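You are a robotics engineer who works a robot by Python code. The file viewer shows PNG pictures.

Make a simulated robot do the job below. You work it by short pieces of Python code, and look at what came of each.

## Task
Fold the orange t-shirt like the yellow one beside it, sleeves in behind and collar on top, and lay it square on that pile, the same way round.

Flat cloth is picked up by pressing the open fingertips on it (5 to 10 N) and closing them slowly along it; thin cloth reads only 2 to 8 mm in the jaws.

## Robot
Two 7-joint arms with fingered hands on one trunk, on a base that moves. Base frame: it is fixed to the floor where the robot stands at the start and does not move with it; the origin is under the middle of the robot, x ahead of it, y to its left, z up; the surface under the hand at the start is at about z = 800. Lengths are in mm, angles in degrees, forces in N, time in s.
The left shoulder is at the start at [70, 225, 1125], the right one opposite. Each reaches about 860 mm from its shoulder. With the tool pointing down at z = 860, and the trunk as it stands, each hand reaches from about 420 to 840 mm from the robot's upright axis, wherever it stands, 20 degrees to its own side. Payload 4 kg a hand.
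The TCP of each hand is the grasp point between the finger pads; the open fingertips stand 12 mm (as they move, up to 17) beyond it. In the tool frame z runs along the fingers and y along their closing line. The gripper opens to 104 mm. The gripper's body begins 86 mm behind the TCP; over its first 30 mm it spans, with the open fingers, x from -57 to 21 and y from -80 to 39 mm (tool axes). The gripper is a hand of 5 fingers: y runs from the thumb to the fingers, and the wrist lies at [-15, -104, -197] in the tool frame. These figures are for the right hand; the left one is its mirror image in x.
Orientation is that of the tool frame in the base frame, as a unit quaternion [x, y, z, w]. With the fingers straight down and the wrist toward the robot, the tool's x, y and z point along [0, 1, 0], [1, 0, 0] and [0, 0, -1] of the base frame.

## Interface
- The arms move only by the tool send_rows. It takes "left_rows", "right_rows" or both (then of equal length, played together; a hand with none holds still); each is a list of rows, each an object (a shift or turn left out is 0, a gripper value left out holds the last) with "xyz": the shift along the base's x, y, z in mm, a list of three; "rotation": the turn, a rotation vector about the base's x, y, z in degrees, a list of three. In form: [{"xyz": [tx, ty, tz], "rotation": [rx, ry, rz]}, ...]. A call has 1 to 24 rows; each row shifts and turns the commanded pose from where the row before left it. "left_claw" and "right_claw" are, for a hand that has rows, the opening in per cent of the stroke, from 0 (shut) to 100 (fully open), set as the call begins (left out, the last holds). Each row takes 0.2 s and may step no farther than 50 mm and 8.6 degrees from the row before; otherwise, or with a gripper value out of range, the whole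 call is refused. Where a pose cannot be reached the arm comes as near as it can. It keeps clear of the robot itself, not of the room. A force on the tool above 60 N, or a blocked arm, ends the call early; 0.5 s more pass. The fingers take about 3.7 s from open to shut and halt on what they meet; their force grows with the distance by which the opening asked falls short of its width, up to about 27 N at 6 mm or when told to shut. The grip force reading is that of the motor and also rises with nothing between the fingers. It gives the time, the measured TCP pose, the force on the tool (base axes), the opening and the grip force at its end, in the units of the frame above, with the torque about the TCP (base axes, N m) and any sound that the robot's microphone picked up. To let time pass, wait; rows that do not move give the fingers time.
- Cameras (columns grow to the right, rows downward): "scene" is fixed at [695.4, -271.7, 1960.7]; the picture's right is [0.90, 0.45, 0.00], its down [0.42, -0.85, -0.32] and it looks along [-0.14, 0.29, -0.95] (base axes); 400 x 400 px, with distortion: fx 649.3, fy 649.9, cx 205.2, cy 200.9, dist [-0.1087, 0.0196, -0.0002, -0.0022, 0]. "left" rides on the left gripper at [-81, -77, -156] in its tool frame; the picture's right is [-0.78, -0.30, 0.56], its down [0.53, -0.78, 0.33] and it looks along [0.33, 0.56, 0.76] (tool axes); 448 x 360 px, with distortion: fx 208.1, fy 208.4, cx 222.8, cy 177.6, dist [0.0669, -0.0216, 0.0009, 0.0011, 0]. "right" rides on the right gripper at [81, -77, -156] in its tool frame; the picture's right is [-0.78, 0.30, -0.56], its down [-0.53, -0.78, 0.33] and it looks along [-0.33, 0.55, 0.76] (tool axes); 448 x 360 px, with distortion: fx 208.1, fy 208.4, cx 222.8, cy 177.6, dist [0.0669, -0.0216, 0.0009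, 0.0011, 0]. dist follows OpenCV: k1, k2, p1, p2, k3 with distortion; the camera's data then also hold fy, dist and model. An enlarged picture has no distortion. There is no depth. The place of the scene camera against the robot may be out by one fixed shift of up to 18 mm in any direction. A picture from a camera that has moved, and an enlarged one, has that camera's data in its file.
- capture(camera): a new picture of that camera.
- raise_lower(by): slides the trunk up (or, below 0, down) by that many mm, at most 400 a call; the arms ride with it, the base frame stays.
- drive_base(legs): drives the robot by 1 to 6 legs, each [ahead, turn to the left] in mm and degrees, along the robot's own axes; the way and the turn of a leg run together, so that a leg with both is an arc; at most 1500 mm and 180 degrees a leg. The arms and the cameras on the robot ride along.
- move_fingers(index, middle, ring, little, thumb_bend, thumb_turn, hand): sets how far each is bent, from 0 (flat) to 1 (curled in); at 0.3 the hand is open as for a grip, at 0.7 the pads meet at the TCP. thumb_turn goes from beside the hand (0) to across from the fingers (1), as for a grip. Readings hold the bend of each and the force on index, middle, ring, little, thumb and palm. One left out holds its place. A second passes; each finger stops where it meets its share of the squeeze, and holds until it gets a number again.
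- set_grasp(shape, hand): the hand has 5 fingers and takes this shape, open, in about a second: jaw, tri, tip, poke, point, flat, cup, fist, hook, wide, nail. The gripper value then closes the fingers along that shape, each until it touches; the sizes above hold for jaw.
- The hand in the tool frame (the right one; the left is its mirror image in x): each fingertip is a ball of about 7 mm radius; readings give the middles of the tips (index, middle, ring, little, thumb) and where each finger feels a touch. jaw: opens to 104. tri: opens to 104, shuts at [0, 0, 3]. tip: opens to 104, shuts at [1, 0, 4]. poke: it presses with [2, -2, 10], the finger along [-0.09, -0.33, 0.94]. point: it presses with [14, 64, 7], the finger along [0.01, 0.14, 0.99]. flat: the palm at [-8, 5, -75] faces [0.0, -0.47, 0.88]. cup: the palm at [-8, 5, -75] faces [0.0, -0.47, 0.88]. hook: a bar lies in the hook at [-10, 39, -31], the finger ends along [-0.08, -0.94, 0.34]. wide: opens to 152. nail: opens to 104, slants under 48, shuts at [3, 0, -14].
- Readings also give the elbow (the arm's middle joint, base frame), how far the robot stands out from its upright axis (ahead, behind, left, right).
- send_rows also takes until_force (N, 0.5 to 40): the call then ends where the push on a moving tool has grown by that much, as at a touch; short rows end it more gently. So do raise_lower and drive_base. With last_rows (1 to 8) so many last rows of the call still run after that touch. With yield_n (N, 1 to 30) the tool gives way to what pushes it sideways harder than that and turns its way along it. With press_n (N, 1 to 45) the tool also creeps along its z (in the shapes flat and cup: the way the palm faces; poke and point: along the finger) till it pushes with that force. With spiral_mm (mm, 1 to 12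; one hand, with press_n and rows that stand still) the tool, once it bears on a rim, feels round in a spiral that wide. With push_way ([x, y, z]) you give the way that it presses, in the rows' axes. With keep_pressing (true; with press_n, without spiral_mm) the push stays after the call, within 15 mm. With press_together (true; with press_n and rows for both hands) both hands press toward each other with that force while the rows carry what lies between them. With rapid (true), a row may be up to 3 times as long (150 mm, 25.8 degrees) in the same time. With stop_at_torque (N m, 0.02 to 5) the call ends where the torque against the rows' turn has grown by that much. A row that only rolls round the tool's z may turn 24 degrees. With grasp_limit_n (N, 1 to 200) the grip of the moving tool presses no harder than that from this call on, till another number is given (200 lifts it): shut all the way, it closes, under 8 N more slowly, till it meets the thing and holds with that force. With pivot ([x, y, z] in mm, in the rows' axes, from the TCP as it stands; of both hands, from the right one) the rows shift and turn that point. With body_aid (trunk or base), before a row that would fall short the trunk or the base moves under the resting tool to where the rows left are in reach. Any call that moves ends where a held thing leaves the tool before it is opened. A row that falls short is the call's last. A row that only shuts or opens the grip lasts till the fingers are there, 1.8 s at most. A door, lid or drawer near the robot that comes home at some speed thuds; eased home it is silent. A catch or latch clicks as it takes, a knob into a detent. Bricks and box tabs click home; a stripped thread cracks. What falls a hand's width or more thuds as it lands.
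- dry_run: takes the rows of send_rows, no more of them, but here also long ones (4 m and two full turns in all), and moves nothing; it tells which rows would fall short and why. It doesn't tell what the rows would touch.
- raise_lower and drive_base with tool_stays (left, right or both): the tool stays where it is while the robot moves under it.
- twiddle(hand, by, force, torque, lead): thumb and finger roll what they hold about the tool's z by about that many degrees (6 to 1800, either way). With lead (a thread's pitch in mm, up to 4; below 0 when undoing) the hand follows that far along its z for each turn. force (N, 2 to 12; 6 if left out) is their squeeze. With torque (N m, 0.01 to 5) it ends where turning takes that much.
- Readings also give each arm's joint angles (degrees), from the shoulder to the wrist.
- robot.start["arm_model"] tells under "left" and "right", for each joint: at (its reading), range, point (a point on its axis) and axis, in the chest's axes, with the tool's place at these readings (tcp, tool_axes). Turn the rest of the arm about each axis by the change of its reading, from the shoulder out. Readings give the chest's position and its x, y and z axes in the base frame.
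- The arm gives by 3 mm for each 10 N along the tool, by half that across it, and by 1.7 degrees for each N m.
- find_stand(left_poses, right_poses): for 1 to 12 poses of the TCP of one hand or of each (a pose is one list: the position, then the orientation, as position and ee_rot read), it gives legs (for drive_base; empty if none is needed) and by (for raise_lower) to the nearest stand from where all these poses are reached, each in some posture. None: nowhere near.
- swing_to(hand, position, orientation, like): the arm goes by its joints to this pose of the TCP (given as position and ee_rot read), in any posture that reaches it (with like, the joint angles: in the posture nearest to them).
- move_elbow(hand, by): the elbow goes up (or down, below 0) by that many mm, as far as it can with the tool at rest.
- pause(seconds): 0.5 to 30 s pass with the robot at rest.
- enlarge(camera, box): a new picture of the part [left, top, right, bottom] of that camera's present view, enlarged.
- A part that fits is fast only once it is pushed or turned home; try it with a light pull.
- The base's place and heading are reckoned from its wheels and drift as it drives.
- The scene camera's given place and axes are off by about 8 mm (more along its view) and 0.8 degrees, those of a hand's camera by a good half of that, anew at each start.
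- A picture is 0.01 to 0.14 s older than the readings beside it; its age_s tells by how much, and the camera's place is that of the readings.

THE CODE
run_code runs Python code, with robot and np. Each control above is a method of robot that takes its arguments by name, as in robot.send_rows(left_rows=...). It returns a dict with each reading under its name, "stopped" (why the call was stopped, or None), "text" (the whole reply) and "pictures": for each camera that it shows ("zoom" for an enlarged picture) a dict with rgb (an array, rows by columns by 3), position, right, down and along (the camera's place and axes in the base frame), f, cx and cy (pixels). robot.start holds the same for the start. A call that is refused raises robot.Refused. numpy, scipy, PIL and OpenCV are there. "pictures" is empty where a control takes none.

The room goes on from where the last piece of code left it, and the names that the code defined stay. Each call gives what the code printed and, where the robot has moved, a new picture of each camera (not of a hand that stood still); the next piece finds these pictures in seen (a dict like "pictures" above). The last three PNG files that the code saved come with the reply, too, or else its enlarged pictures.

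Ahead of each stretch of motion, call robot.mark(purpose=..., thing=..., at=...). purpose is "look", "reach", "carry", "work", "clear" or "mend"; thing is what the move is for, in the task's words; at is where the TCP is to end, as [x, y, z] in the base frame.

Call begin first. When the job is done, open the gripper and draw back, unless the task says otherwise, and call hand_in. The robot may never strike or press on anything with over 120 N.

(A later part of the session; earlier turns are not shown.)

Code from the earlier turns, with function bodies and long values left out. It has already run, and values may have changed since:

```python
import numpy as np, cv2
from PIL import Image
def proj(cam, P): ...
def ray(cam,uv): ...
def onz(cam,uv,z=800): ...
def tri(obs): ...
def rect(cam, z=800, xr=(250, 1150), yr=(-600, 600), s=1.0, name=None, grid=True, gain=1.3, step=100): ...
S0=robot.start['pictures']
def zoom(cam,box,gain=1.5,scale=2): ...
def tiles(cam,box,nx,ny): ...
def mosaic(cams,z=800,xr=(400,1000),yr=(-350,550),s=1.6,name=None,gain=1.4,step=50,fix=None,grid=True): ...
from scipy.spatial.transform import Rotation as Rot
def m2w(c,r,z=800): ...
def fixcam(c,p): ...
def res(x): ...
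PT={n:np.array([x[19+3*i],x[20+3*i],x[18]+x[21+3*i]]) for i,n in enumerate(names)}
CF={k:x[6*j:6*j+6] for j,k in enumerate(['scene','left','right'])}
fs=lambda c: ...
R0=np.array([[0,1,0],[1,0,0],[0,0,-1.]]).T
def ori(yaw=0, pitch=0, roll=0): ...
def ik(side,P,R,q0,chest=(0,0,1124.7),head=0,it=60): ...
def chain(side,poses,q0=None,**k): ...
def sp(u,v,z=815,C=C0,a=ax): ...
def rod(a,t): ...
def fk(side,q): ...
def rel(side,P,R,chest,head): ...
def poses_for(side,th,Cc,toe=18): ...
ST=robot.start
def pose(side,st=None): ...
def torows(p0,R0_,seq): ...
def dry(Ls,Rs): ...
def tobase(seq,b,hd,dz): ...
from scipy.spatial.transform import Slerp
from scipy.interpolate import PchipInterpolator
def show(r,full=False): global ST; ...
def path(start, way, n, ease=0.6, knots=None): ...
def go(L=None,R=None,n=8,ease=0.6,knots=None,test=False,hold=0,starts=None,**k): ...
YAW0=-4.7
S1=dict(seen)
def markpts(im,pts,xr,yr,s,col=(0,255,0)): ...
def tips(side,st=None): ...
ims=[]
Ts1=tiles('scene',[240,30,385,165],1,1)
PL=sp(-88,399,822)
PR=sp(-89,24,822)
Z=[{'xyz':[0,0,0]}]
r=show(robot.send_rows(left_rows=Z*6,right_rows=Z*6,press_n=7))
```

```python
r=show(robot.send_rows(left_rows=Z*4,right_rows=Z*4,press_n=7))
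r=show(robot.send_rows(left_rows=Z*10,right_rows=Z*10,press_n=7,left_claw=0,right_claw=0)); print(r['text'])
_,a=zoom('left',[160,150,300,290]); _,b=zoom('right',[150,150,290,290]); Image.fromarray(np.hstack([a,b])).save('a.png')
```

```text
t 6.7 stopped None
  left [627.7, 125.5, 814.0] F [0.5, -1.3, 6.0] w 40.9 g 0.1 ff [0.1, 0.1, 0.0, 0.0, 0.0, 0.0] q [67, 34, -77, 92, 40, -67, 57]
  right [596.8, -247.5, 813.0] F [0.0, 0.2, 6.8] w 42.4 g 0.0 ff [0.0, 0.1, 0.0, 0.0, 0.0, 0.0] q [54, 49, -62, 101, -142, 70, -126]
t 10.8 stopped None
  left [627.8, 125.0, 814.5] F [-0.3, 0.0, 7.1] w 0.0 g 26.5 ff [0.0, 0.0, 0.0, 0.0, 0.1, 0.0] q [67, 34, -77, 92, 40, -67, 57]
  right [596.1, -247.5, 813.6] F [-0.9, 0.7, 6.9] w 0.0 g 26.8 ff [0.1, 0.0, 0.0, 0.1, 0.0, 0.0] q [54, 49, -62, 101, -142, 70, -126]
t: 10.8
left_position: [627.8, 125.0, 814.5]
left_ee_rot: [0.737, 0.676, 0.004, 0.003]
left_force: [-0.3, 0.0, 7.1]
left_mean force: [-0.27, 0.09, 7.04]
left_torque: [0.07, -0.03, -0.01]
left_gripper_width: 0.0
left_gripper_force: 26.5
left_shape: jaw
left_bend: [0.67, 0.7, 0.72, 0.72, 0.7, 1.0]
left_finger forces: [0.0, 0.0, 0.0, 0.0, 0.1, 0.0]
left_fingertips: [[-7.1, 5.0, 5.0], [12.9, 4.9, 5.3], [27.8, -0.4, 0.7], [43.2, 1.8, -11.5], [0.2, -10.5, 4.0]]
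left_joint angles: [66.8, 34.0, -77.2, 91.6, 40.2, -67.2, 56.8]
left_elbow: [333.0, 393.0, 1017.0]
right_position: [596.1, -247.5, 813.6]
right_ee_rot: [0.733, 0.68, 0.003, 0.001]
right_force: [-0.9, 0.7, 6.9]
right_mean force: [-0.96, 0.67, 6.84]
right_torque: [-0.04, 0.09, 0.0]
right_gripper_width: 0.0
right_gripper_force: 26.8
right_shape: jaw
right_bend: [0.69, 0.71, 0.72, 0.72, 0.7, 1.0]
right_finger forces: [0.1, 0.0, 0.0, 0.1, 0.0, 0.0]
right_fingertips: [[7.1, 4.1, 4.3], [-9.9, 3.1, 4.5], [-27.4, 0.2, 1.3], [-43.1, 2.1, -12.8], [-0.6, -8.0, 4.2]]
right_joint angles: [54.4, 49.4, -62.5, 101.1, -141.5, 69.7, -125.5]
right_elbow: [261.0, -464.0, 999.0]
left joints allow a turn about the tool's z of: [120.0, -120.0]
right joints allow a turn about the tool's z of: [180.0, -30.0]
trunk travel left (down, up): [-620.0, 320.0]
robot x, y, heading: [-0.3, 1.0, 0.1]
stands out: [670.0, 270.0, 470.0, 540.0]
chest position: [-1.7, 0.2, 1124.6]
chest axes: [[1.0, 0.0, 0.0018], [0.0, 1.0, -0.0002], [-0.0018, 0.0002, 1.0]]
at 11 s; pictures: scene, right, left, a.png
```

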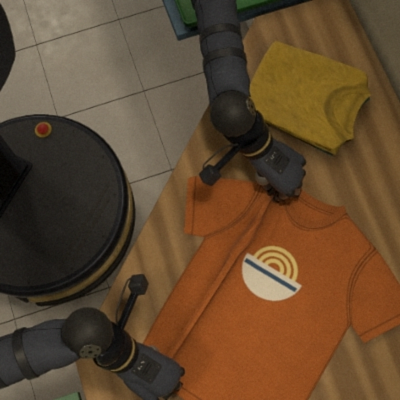

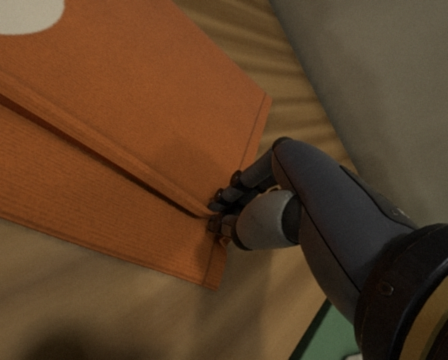

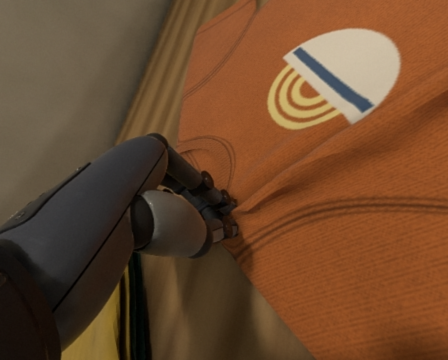

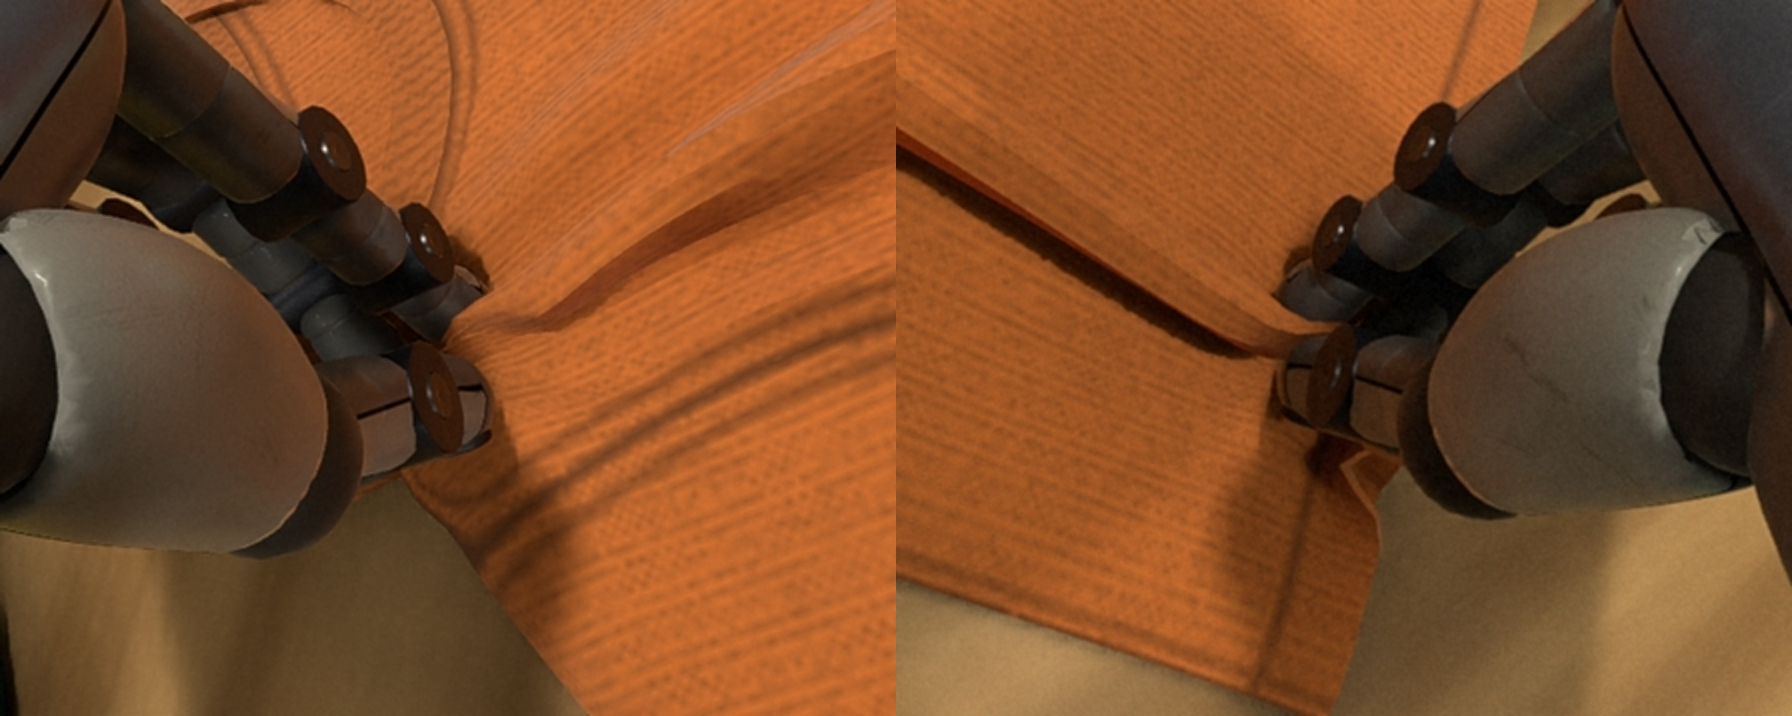

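```python
HL=188.5
def line(M,th,z,pitch=0,h=None,dzl=0,dzr=0):
    h=h or HL; a=np.array([np.cos(np.radians(th)),np.sin(np.radians(th))]); M=np.array(M,float)[:2]
    return (np.r_[M+h*a,z+dzl],ori(th-90,pitch)),(np.r_[M-h*a,z+dzr],ori(th-90,pitch))
def both(ws,**k): return go([w[0] for w in ws],[w[1] for w in ws],**k)
M0=(pose('left')[0]+pose('right')[0])/2; print(M0,np.linalg.norm(pose('left')[0]-pose('right')[0]))
robot.mark(purpose='work',thing='orange t-shirt: lift by the fold line so both sleeves can go in behind',at=[660,150,1170])
r=both([line(M0[:2]+[10,0],85.2,930,5)],n=6)
_,a=zoom('left',[160,110,400,350]); _,b=zoom('right',[50,110,290,350]); Image.fromarray(np.hstack([a,b])).save('a.png')
```

```text
[611.95 -61.25 814.05] 373.84749564494876
t 12.5 stopped None
  left [637.6, 126.7, 926.1] F [0.1, -1.1, -1.6] w 0.0 g 27.2 ff [0.1, 0.0, 0.1, 0.0, 0.0, 0.0] q [76, 36, -72, 97, 46, -75, 55]
  right [606.3, -249.7, 924.9] F [1.0, 1.7, -2.2] w 0.0 g 25.9 ff [0.1, 0.0, 0.0, 0.0, 0.0, 0.0] q [64, 51, -58, 106, -136, 79, -127]
at 13 s; pictures: scene, right, left, a.png
```

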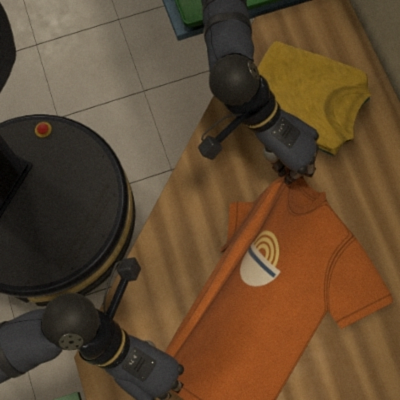

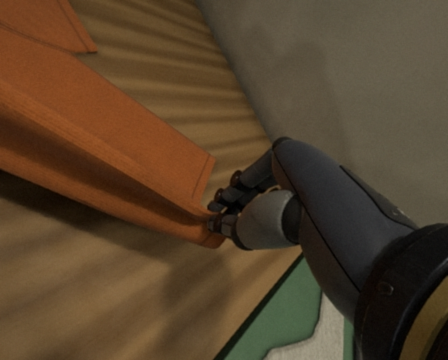

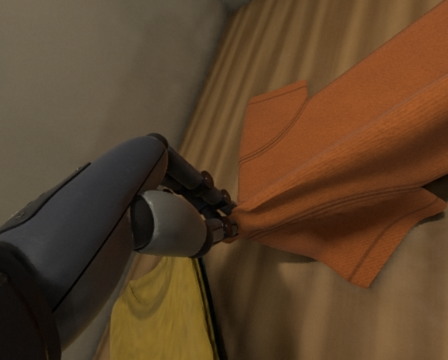

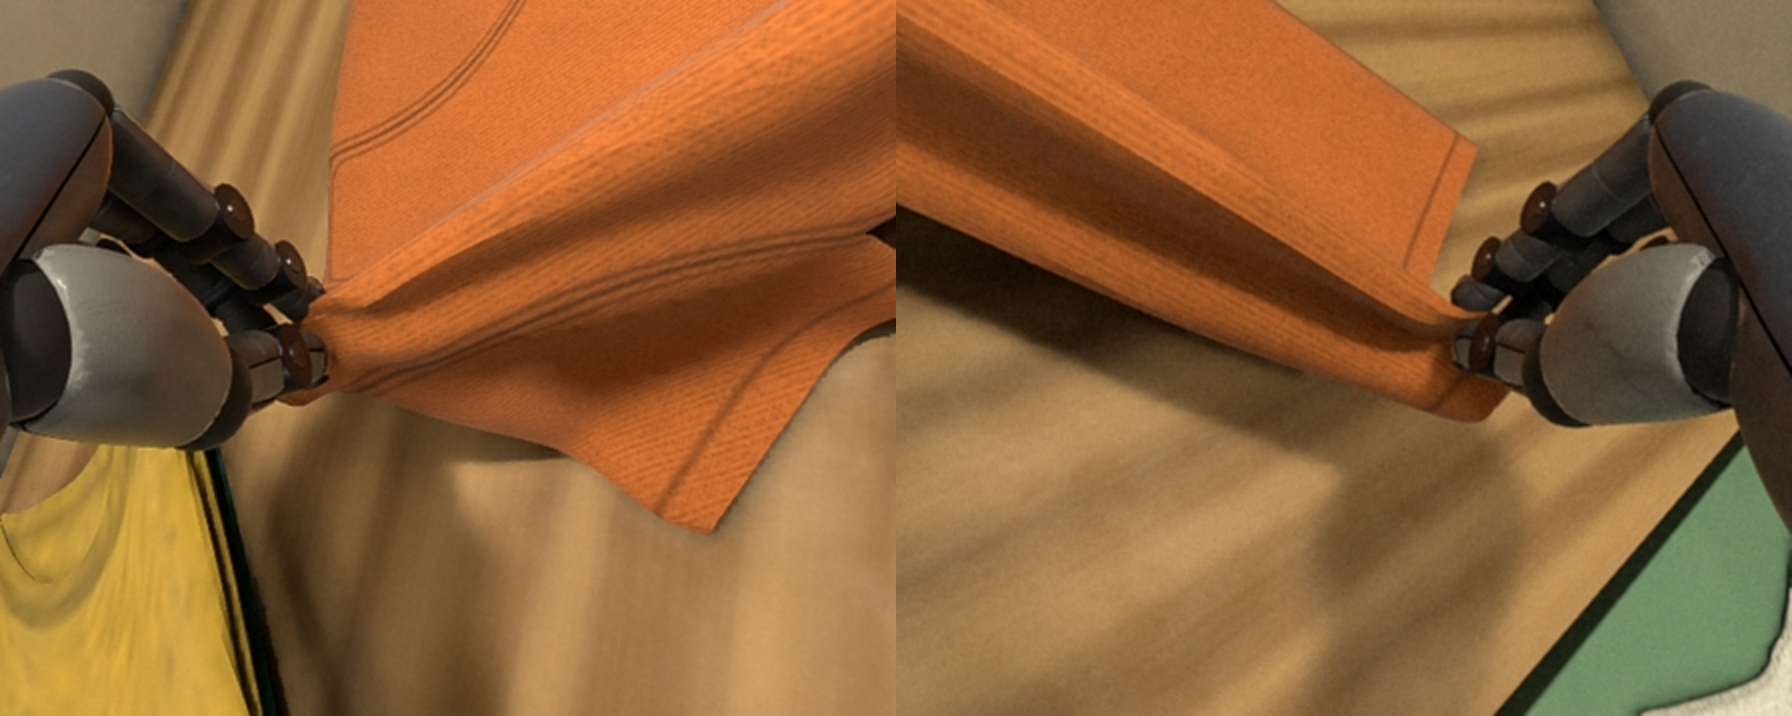

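```python
TH=72; Cc=np.array([650.,-30]); A_=np.array([np.cos(np.radians(TH)),np.sin(np.radians(TH))]); F_=np.array([A_[1],-A_[0]])
Mu=lambda u:Cc-13.5*A_+u*F_
w=[line([600,-45],80,1060,8),line(Mu(-90),TH,1172,12)]
both(w,n=12,test=True)
r=both(w,n=12,hold=3)
_,a=zoom('left',[160,70,448,358]); _,b=zoom('right',[0,70,288,358]); Image.fromarray(np.hstack([a,b])).save('a.png')
_,a=zoom('scene',[80,100,380,400]); Image.fromarray(a).save('b.png')
```

```text
every row is in reach
left 
max step [(np.float64(27.0), np.float64(1.9)), (np.float64(29.3), np.float64(1.9))]
t 16.1 stopped None
  left [618.4, 164.5, 1171.3] F [-0.1, -0.8, -0.8] w 0.0 g 27.2 ff [0.1, 0.0, 0.1, 0.0, 0.0, 0.0] q [96, 40, -58, 93, 69, -84, 31]
  right [501.9, -194.5, 1171.8] F [1.8, 1.1, 0.3] w 0.0 g 26.9 ff [0.0, 0.0, 0.0, 0.0, 0.1, 0.0] q [111, 44, -71, 117, -112, 111, -101]
at 17 s; pictures: scene, right, left, a.png, b.png
```

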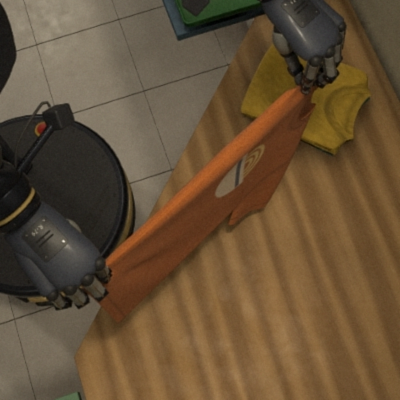

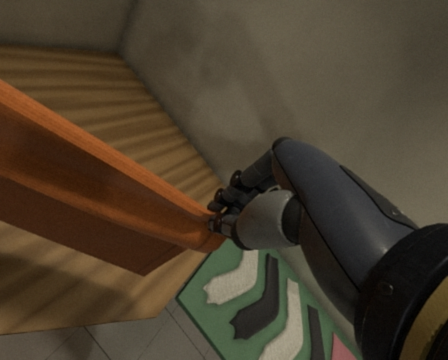

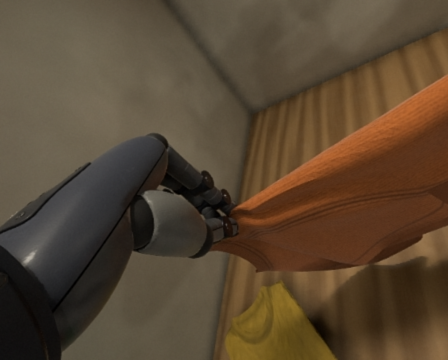

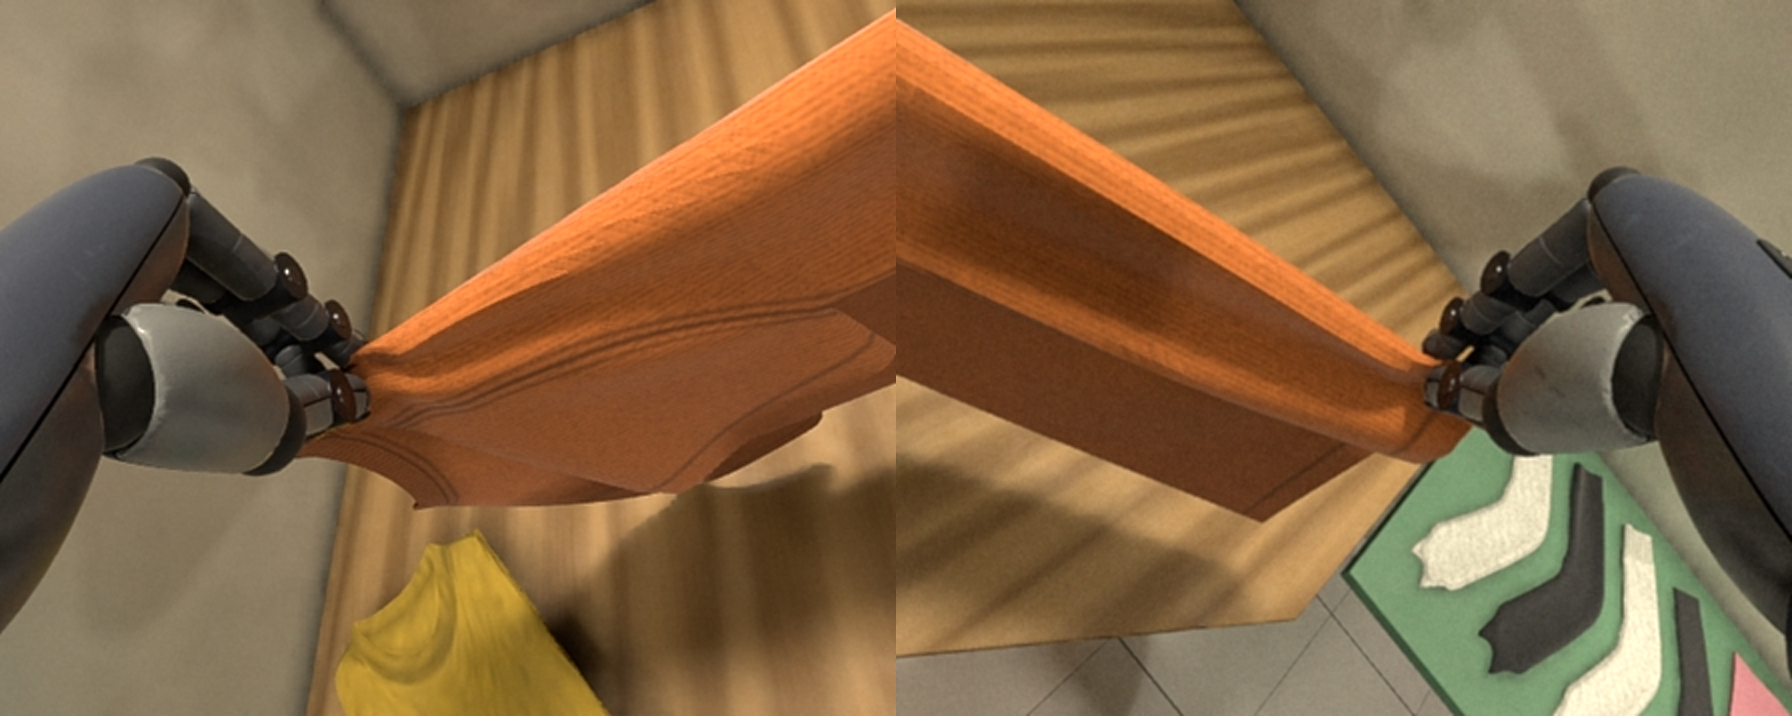

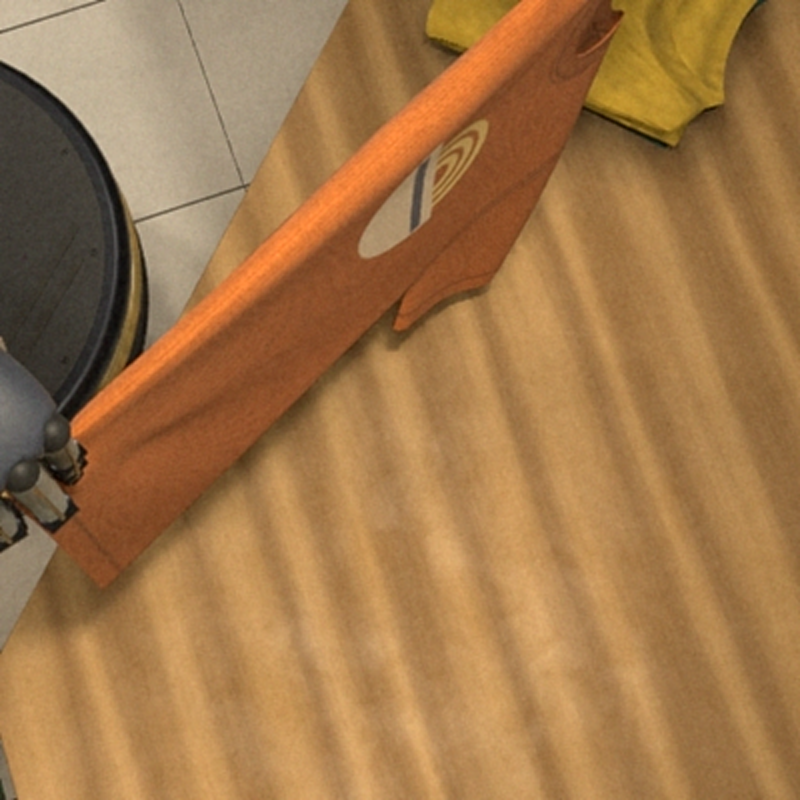

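```python
zl,a=zoom('left',[160,70,448,358]); zr,b=zoom('right',[0,70,288,358]); zsn,c=zoom('scene',[80,100,380,400])
fl=lambda c:fixhand(c,'left'); fr=lambda c:fixhand(c,'right')
def fixhand(c,side):
    # carry the fitted offset along with the hand
    B0=np.array([S0[side][k] for k in ('right','down','along')]).T; B=np.array([c[k] for k in ('right','down','along')]).T
    T=B@B0.T; p=CF[side]; return fixcam(c,np.r_[T@p[:3],T@p[3:]])
h=lambda u,v:(np.array([u,v])+0.5)/2-0.5
def uvw(P): d=np.array(P)[:2]-Cc; return np.round([d@F_,d@A_+225,P[2]],1)
P,e=tri([(fs(zsn),h(106,588)),(fr(zr),h(1263-896,521))]); print('hemB',P,uvw(P),e)
P,e=tri([(fs(zsn),h(398,332)),(fl(zl),h(822,415))]); print('slB2',P,uvw(P),e)
P,e=tri([(fs(zsn),h(488,286)),(fl(zl),h(702,483))]); print('slB1',P,uvw(P),e)
P,e=tri([(fs(zsn),h(623,12)),(fl(zl),h(415,508))]); print('collarB',P,uvw(P),e)
print(uvw(pose('left')[0]),uvw(pose('right')[0]))
S2=dict(seen)
mosaic([S2['left']],z=802,xr=(500,1300),yr=(-200,600),s=1,fix=fl,name='a.png');
mosaic([S2['scene']],z=802,xr=(350,1000),yr=(-400,600),s=1,fix=fs,name='b.png');
```

```text
hemB [ 501.54524628 -220.81655416  911.19022135] [-82.2  -2.4 911.2] [array([-3.1,  0.8]), array([-1.7, -2.3])]
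slB2 [584.46335459  15.40334119 877.44304212] [-76.4 247.9 877.4] [array([-1.8,  0.1]), array([-2.5, -0.5])]
slB1 [617.27501133  90.47856564 811.63494368] [-68.4 329.5 811.6] [array([-3.3,  0.8]), array([-3.8, -0.8])]
collarB [ 633.60039919  210.48580143 1039.13449093] [ -89.9  448.6 1039.1] [array([ 0. , -0.1]), array([ 0.1, -0. ])]
[ -90.2  400.2 1171.3] [ -90.    22.8 1171.8]
at 17 s; pictures: a.png, b.png
```

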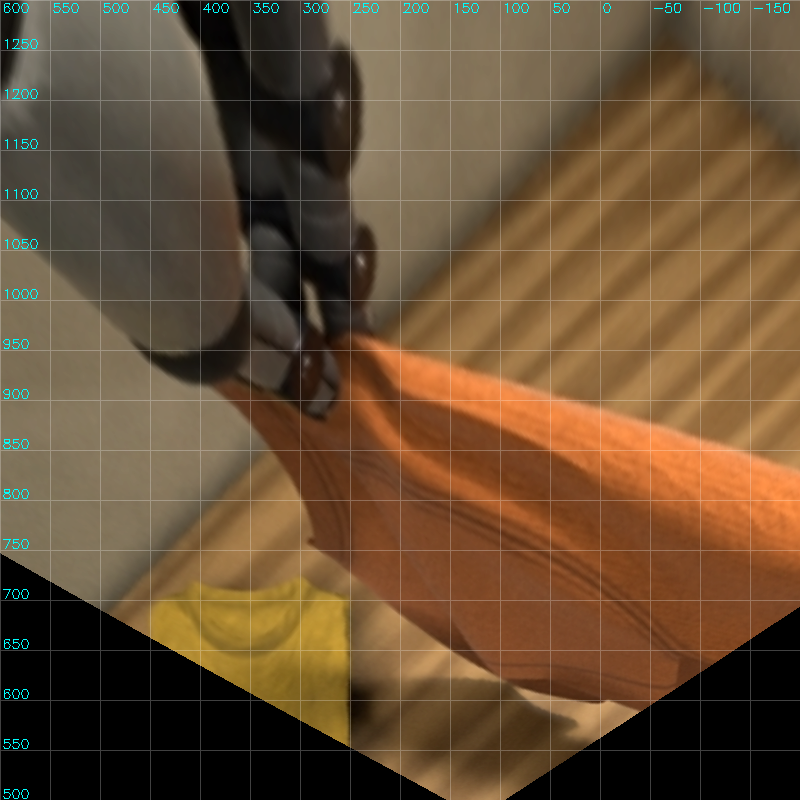

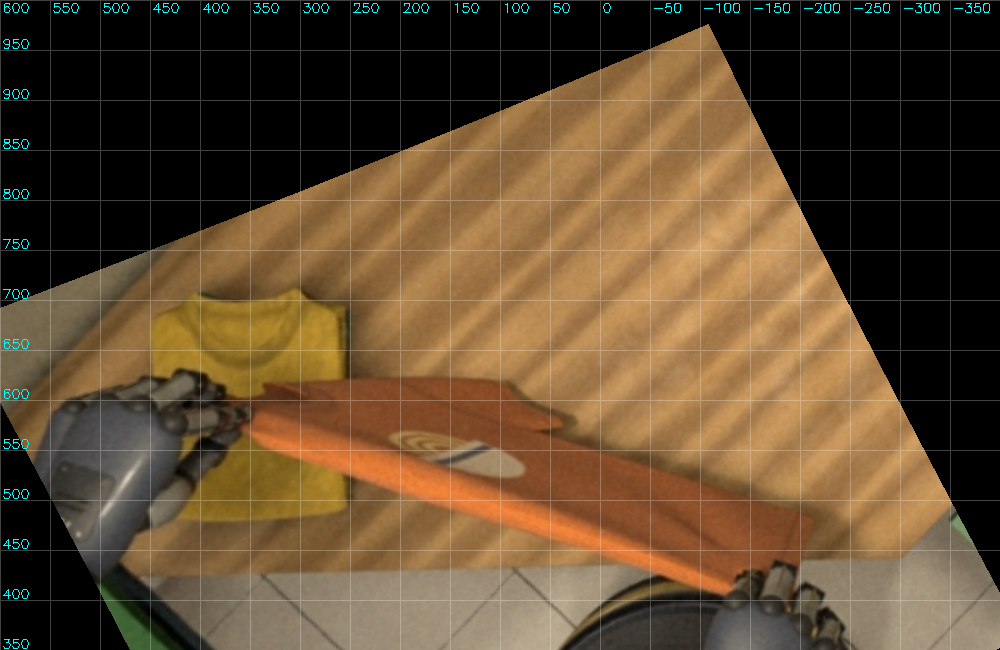

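```python
robot.mark(purpose='work',thing='orange t-shirt: lay the far sleeve and side in behind',at=[float(v) for v in line(Mu(140),TH,985)[0][0]])
w=[line(Mu(-35),TH,1142,15),line(Mu(140),TH,990,25)]
both(w,n=14,test=True)
r=both(w,n=14,hold=2,ease=0.4)
zl,a=zoom('left',[160,70,448,358]); zr,b=zoom('right',[0,70,288,358]); Image.fromarray(np.hstack([a,b])).save('a.png')
zsn,a=zoom('scene',[120,120,400,400]); Image.fromarray(a).save('b.png')
```

```text
every row is in reach
left 
max step [(np.float64(27.2), np.float64(1.2)), (np.float64(27.2), np.float64(1.2))]
t 20.7 stopped None
  left [837.5, 92.7, 990.4] F [-0.5, -1.8, 0.5] w 0.0 g 26.9 ff [0.1, 0.0, 0.1, 0.1, 0.1, 0.1] q [80, 14, -64, 46, 53, -39, 15]
  right [720.3, -265.1, 989.5] F [3.2, 1.4, -1.0] w 0.0 g 26.9 ff [0.0, 0.0, 0.0, 0.0, 0.0, 0.1] q [92, 44, -93, 91, -149, 67, -101]
at 22 s; pictures: scene, right, left, a.png, b.png
```

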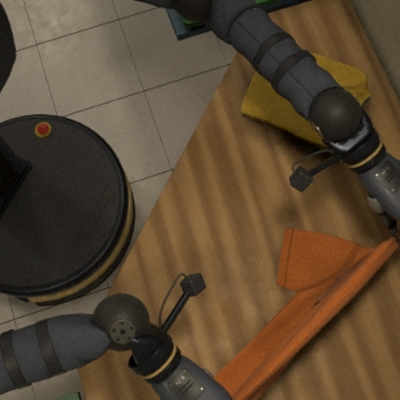

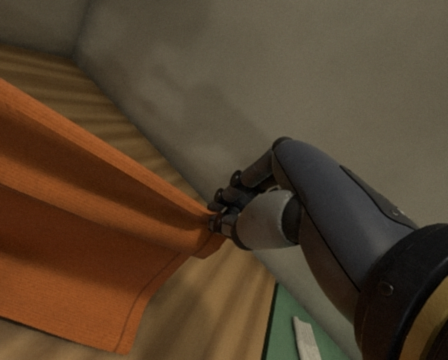

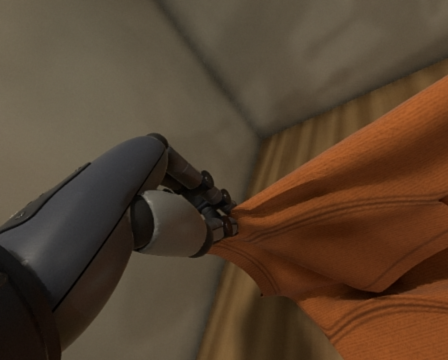

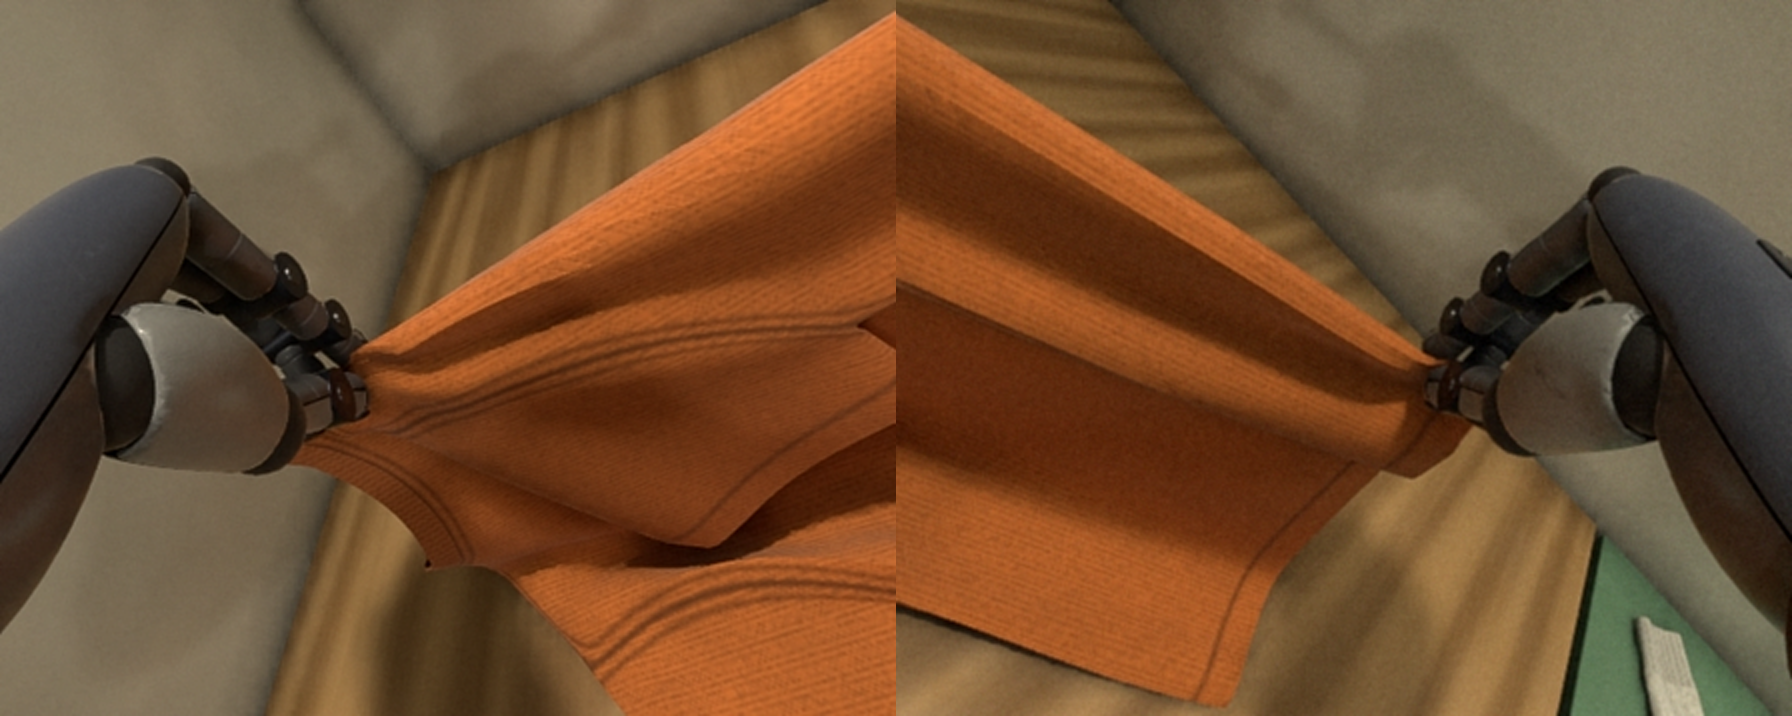

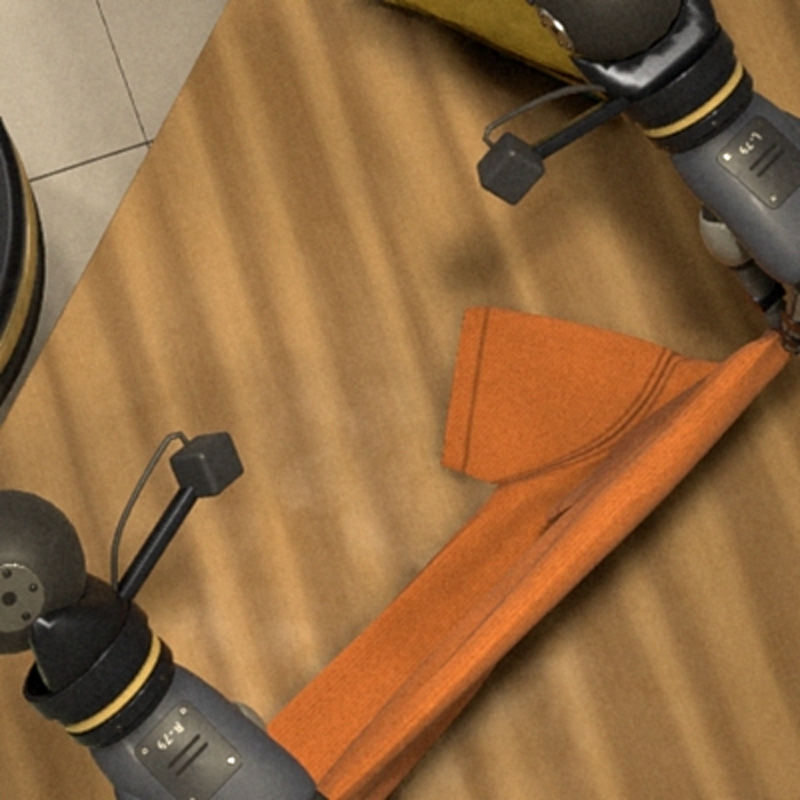

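```python
for n,uv in dict(tip=(466,308),low=(443,466),armpit=(497,485),edge=(267,726),seam=(672,350)).items(): print(n,uvw(onz(fs(zsn),h(*uv),805)[0]))
print('hem',uvw(onz(fr(zr),h(1228-896,707),805)[0]),uvw(onz(fr(zr),h(0,604),805)[0]))
print('seam',uvw(onz(fl(zl),h(590,662),805)[0]))
print(uvw(pose('left')[0]),uvw(pose('right')[0]))
```

```text
tip [-12.2 333.2 805. ]
low [ 48.8 246.4 805. ]
armpit [ 81.3 261.8 805. ]
edge [ 82.9  53.8 805. ]
seam [101.4 407.2 805. ]
hem [ 85.3   1.1 805. ] [ 87.  133.3 805. ]
seam [103.4 405.  805. ]
[140.4 399.6 990.4] [139.5  23.1 989.5]
at 22 s; pictures: none, as the robot has not moved
```

```python
def onv(cam,uv,v):
    d=ray(cam,uv)[0]; o=cam['position']; t=(v-225-(o[:2]-Cc)@A_)/(d[:2]@A_); return o+t*d
def alongray(cam,uv,ts):
    d=ray(cam,uv)[0]; return [uvw(cam['position']+t*d) for t in ts]
print('hemA',[uvw(onv(fr(zr),h(1413-896,477),v)) for v in (-5,0,5,10)])
print('edgeA',alongray(fr(zr),h(0,280),[170,190,210,230]))
print('edgeA mid',alongray(fr(zr),h(1180-896,405),[190,210,230,250]))
print('tipA',[uvw(onv(fl(zl),h(712,547),v)) for v in (325,335,345)])
print('armpitA',[uvw(onv(fl(zl),h(858,325),v)) for v in (255,261,267)])
print(uvw(zr['position']),uvw(zl['position']))
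for n,uv in dict(a=(545,528),b=(565,510),c=(325,785),d=(400,690)).items(): print(n,[uvw(onz(fs(zsn),h(*uv),z)[0]) for z in (880,930)])
```

```text
hemA [array([141.5,  -5. , 925.9]), array([135. ,   0. , 934.1]), array([128.4,   5. , 942.3]), array([121.8,  10. , 950.5])]
edgeA [array([ 92. , 158.3, 968.7]), array([102.7, 165. , 953.2]), array([113.4, 171.6, 937.6]), array([124.1, 178.3, 922.1])]
edgeA mid [array([110.6,  93.1, 945.6]), array([122.1,  92.3, 929.3]), array([133.7,  91.4, 913. ]), array([145.2,  90.5, 896.7])]
tipA [array([ 48.7, 325. , 998.4]), array([128.6, 335. , 807.5]), array([208.6, 345. , 616.6])]
armpitA [array([137.8, 255. , 895.7]), array([125.8, 261. , 914.3]), array([113.8, 267. , 932.8])]
[   3.7  102.9 1098.5] [   5.5  318.2 1097.8]
a [array([121.1, 246.3, 880. ]), array([121.1, 235. , 930. ])]
b [array([122.2, 262.5, 880. ]), array([122.2, 250.4, 930. ])]
c [array([131.2,  51. , 880. ]), array([130.7,  48.8, 930. ])]
d [array([125. , 118.7, 880. ]), array([124.8, 113.4, 930. ])]
at 22 s; pictures: none, as the robot has not moved
```

```python
robot.mark(purpose='work',thing='orange t-shirt: lay the body over, near sleeve in behind',at=[float(v) for v in line(Mu(3),TH,826)[0][0]])
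w=[line(Mu(143),TH,974,26),line(Mu(72),TH,890,31),line(Mu(5),TH,828,35)]
both(w,n=16,test=True)
r=both(w,n=16,hold=2,ease=0.4)
zl,a=zoom('left',[160,70,448,358]); zr,b=zoom('right',[0,70,288,358]); Image.fromarray(np.hstack([a,b])).save('a.png')
zsn,a=zoom('scene',[150,150,400,400]); Image.fromarray(a).save('b.png')
def stripview(cams,fix,z=808,ur=(-120,260),vr=(-60,520),s=2,name=None,gain=1.5):
    us=np.arange(ur[1],ur[0],-1/s); vs=np.arange(vr[1],vr[0],-1/s); U,V=np.meshgrid(us,vs,indexing='ij')
    XY=Cc+U[...,None]*F_+(V[...,None]-225)*A_; P=np.dstack([XY,np.full_like(U,z)])
    im=np.zeros(U.shape+(3,),np.uint8)
    for c in cams:
        c=fix(c); uv=proj(c,P).astype(np.float32); hh,ww=c['rgb'].shape[:2]
        ok=(uv[...,0]>1)&(uv[...,0]<ww-2)&(uv[...,1]>1)&(uv[...,1]<hh-2)
        im[ok]=cv2.remap(np.ascontiguousarray(c['rgb']),uv[...,0],uv[...,1],cv2.INTER_CUBIC)[ok]
    im=np.clip(im.astype(float)*gain,0,255).astype(np.uint8); o=im.copy()
    for u in range(-100,300,50):
        r=int((ur[1]-u)*s); cv2.line(o,(0,r),(im.shape[1],r),(255,255,255),1)
        for q in (im,o): cv2.putText(q,str(u),(2,r-2),0,0.45,(0,255,255),1)
    for v in range(-50,550,50):
        c=int((vr[1]-v)*s); cv2.line(o,(c,0),(c,im.shape[0]),(255,255,255),1)
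        for q in (im,o): cv2.putText(q,str(v),(c+2,12),0,0.45,(0,255,255),1)
    im=cv2.addWeighted(im,0.75,o,0.25,0)
    if name: Image.fromarray(im).save(name)
    return im
stripview([zsn],fs,name='c.png');
```

```text
right hand would fall short: row 13, 15 (row 13: joint 3, 5 at its end (1 is at the shoulder); short by 15.0 mm and 1.0 degrees; another posture of the arm reaches the last pose; with body_aid the robot looks for a place from which the rows are in reach)
left 
max step [(np.float64(19.6), np.float64(0.8)), (np.float64(19.7), np.float64(0.8))]
t 24.9 stopped None
  left [732.4, 127.8, 849.4] F [0.2, -2.6, 0.4] w 0.0 g 26.5 ff [0.0, 0.1, 0.0, 0.0, 0.1, 0.0] q [51, 32, -58, 82, 14, -31, 45]
  right [621.5, -230.9, 855.9] F [2.1, 0.8, -0.3] w 0.0 g 26.6 ff [0.0, 0.0, 0.0, 0.0, 0.1, 0.0] q [108, 27, -147, 110, -164, 77, -41]
at 25 s; pictures: scene, right, left, a.png, b.png, c.png
```

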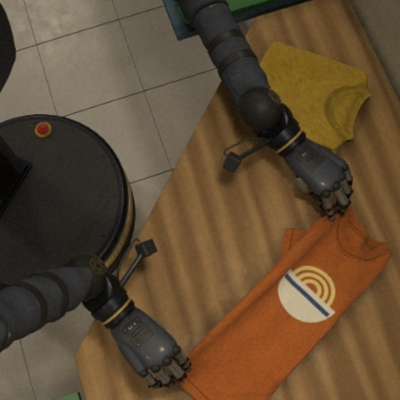

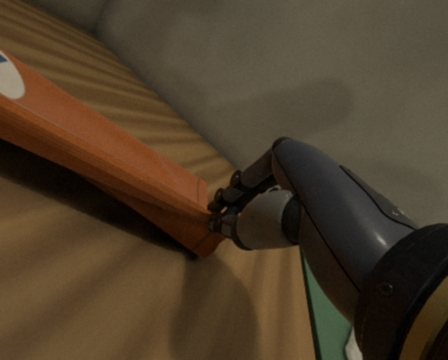

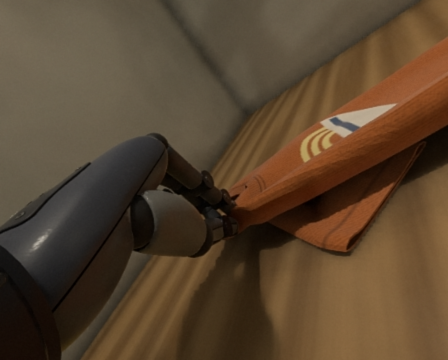

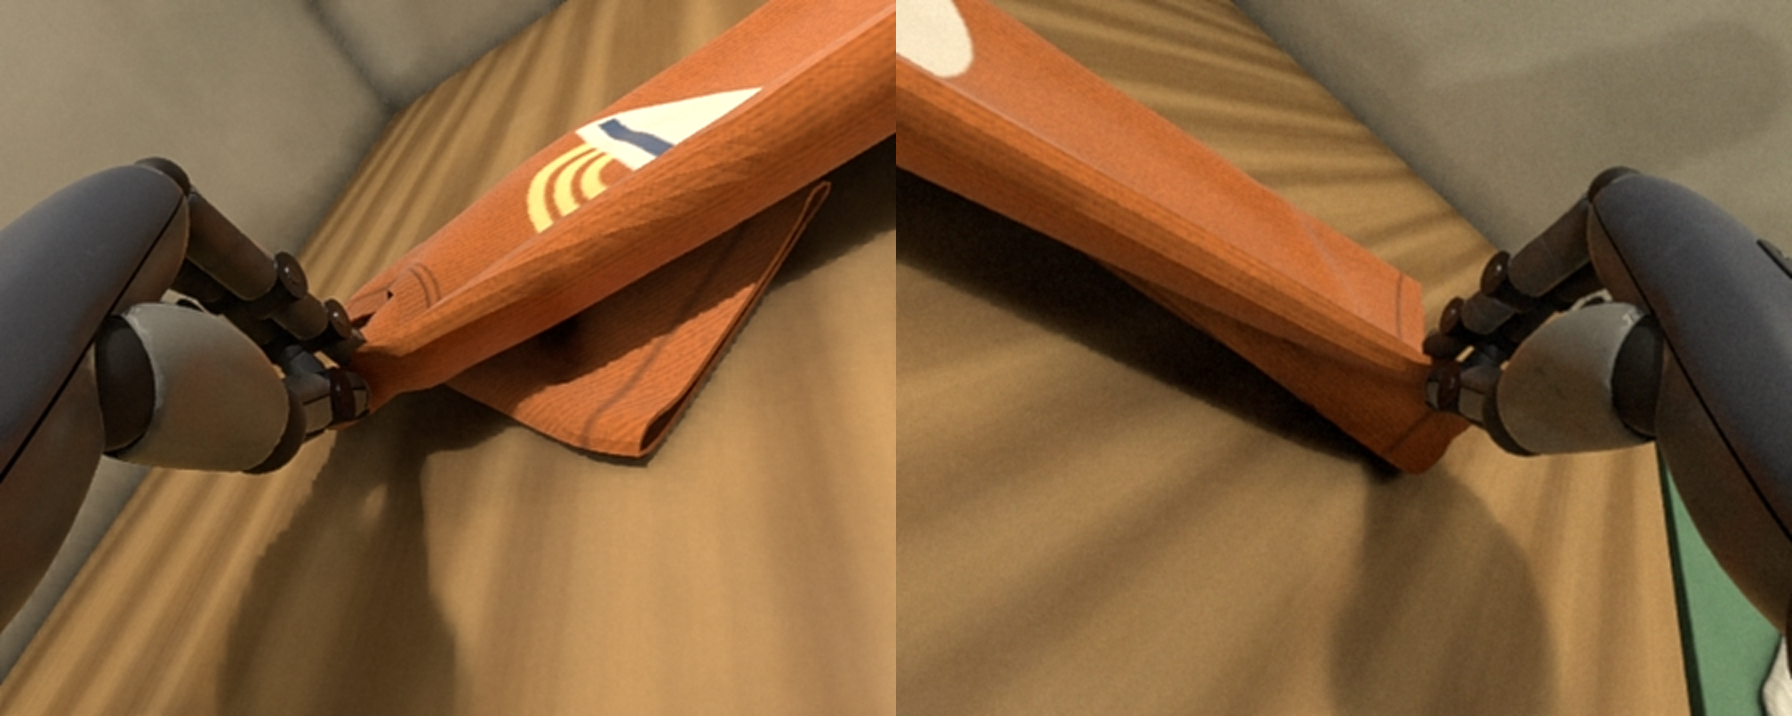

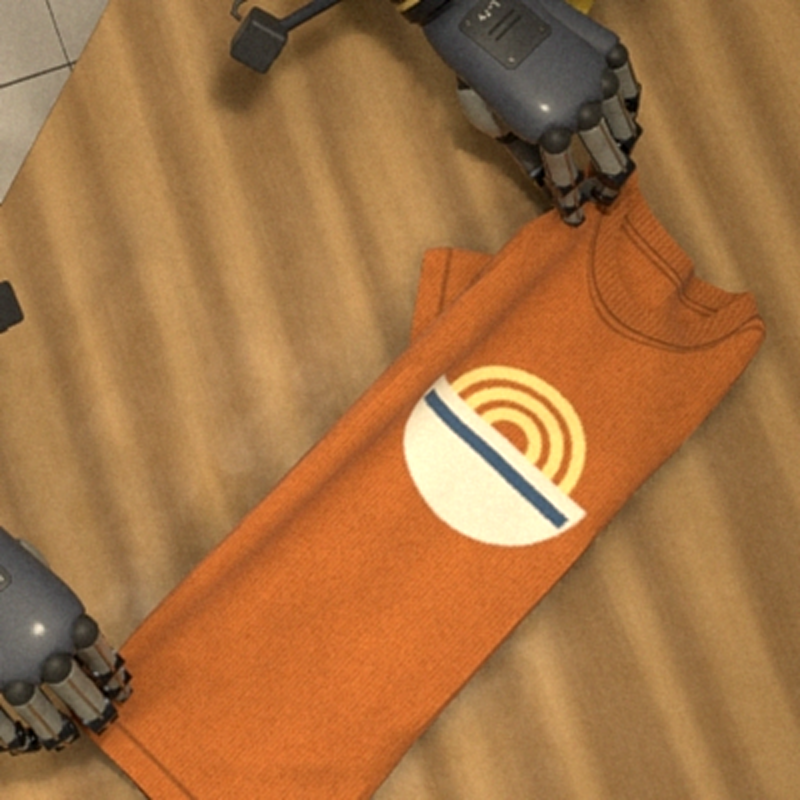

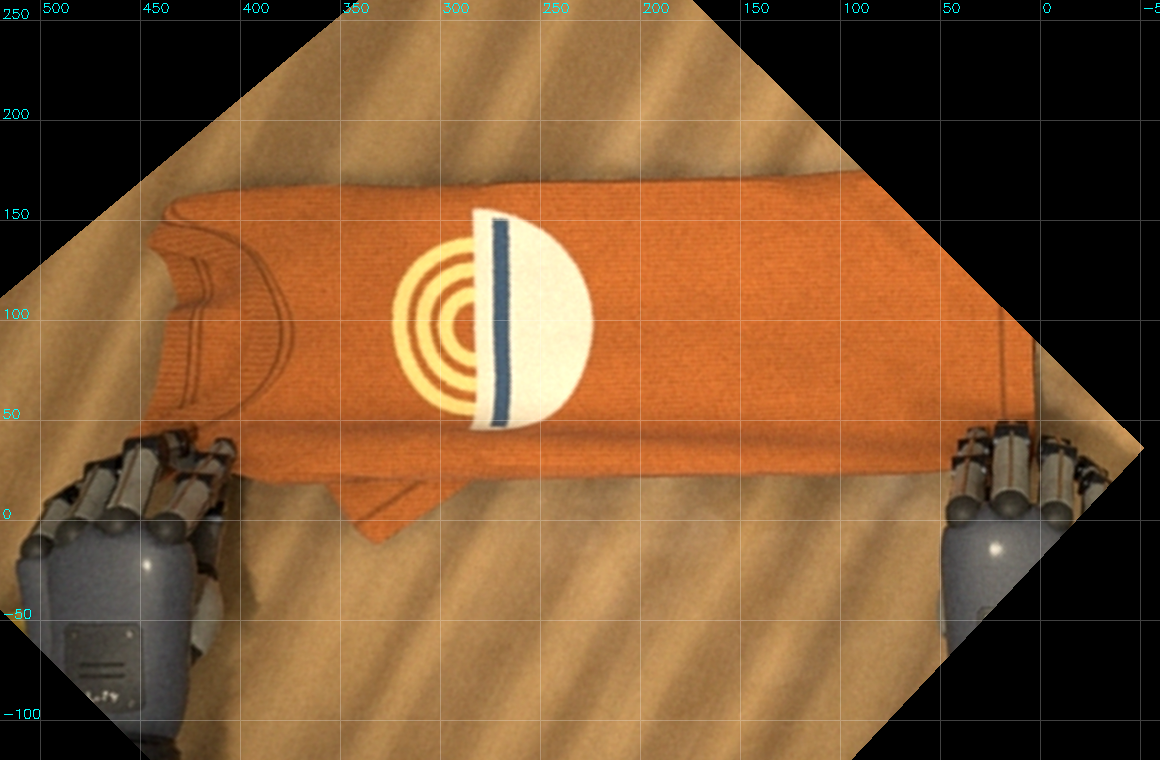

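```python
print(ST['text'])
print(uvw(pose('left')[0]),uvw(pose('right')[0]))
def ypr(R):
    M=R@R0.T; e=Rot.from_matrix(M).as_euler('ZXY',degrees=True); return np.round([e[0],-e[2],e[1]],1)
print(ypr(pose('left')[1]),ypr(pose('right')[1]))
for p in (35,30,27,24,20):
    w=[line(Mu(-4),TH,826,p)]; print(p); both(w,n=5,test=True)
print('hemA',[uvw(onv(fr(zr),h(1413-896,470),v)) for v in (-5,0,5,10)], uvw(onz(fr(zr),h(1413-896,470),805)[0]))
print('foldB hem',uvw(onz(fr(zr),h(1420-896,285),812)[0]))
```

```text
t: 24.9
left_position: [732.4, 127.8, 849.4]
left_ee_rot: [0.775, 0.563, 0.17, 0.234]
left_force: [0.2, -2.6, 0.4]
left_torque: [0.09, 0.09, 0.05]
left_gripper_width: 0.0
left_gripper_force: 26.5
left_shape: jaw
left_bend: [0.67, 0.7, 0.72, 0.72, 0.7, 1.0]
left_finger forces: [0.0, 0.1, 0.0, 0.0, 0.1, 0.0]
left_fingertips: [[-6.9, 6.4, 4.9], [12.3, 5.9, 5.2], [27.8, -0.4, 0.7], [43.2, 1.8, -11.5], [0.3, -7.9, 3.7]]
left_joint angles: [50.7, 32.1, -57.7, 81.9, 14.3, -30.7, 45.4]
left_elbow: [300.0, 386.0, 951.0]
right_position: [621.5, -230.9, 855.9]
right_ee_rot: [0.779, 0.559, 0.164, 0.233]
right_force: [2.1, 0.8, -0.3]
right_torque: [0.05, 0.04, -0.11]
right_gripper_width: 0.0
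right_gripper_force: 26.6
right_shape: jaw
right_bend: [0.69, 0.71, 0.72, 0.72, 0.7, 1.0]
right_finger forces: [0.0, 0.0, 0.0, 0.0, 0.1, 0.0]
right_fingertips: [[7.1, 4.1, 4.3], [-9.9, 3.1, 4.5], [-27.4, 0.2, 1.3], [-43.1, 2.1, -12.8], [-0.6, -8.0, 4.2]]
right_joint angles: [108.1, 27.4, -146.8, 110.3, -163.9, 76.8, -41.4]
right_elbow: [358.0, -367.0, 1202.0]
right hand out of reach, approached as far as the arm can: row 13 (row 13: joint 3, 5 at its end (1 is at the shoulder); short by 8.0 mm and 1.0 degrees)
left joints allow a turn about the tool's z of: [20.0, -160.0]
right joints allow a turn about the tool's z of: [290.0, 0.0]
trunk travel left (down, up): [-620.0, 320.0]
robot x, y, heading: [-0.3, 1.0, 0.1]
stands out: [760.0, 270.0, 470.0, 440.0]
chest position: [0.2, 0.2, 1125.6]
chest axes: [[1.0, -0.0001, -0.0001], [0.0001, 1.0, -0.0002], [0.0001, 0.0002, 1.0]]
[ 29.6 400.5 849.4] [ 35.   25.1 855.9]
[-18.   33.6   0. ] [-18.8  33.1  -0.3]
35
right hand would fall short: row 2, 4 (row 2: joint 3, 5 at its end (1 is at the shoulder); short by 10.0 mm and 1.0 degrees; another posture of the arm reaches the last pose; with body_aid the robot looks for a place from which the rows are in reach)
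left 
max step [(np.float64(10.5), np.float64(0.4)), (np.float64(12.7), np.float64(0.5))]
30
every row is in reach
left 
max step [(np.float64(10.5), np.float64(0.9)), (np.float64(12.7), np.float64(0.8))]
27
every row is in reach
left 
max step [(np.float64(10.5), np.float64(1.7)), (np.float64(12.7), np.float64(1.6))]
24
every row is in reach
left 
max step [(np.float64(10.5), np.float64(2.5)), (np.float64(12.7), np.float64(2.4))]
20
every row is in reach
left 
max step [(np.float64(10.5), np.float64(3.5)), (np.float64(12.7), np.float64(3.4))]
hemA [array([ 51.6,  -5. , 791.1]), array([ 44.1,   0. , 798. ]), array([ 36.6,   5. , 804.9]), array([ 29.1,  10. , 811.8])] [ 36.5   5.1 805. ]
foldB hem [174.    7.3 812. ]
at 25 s; pictures: scene
```

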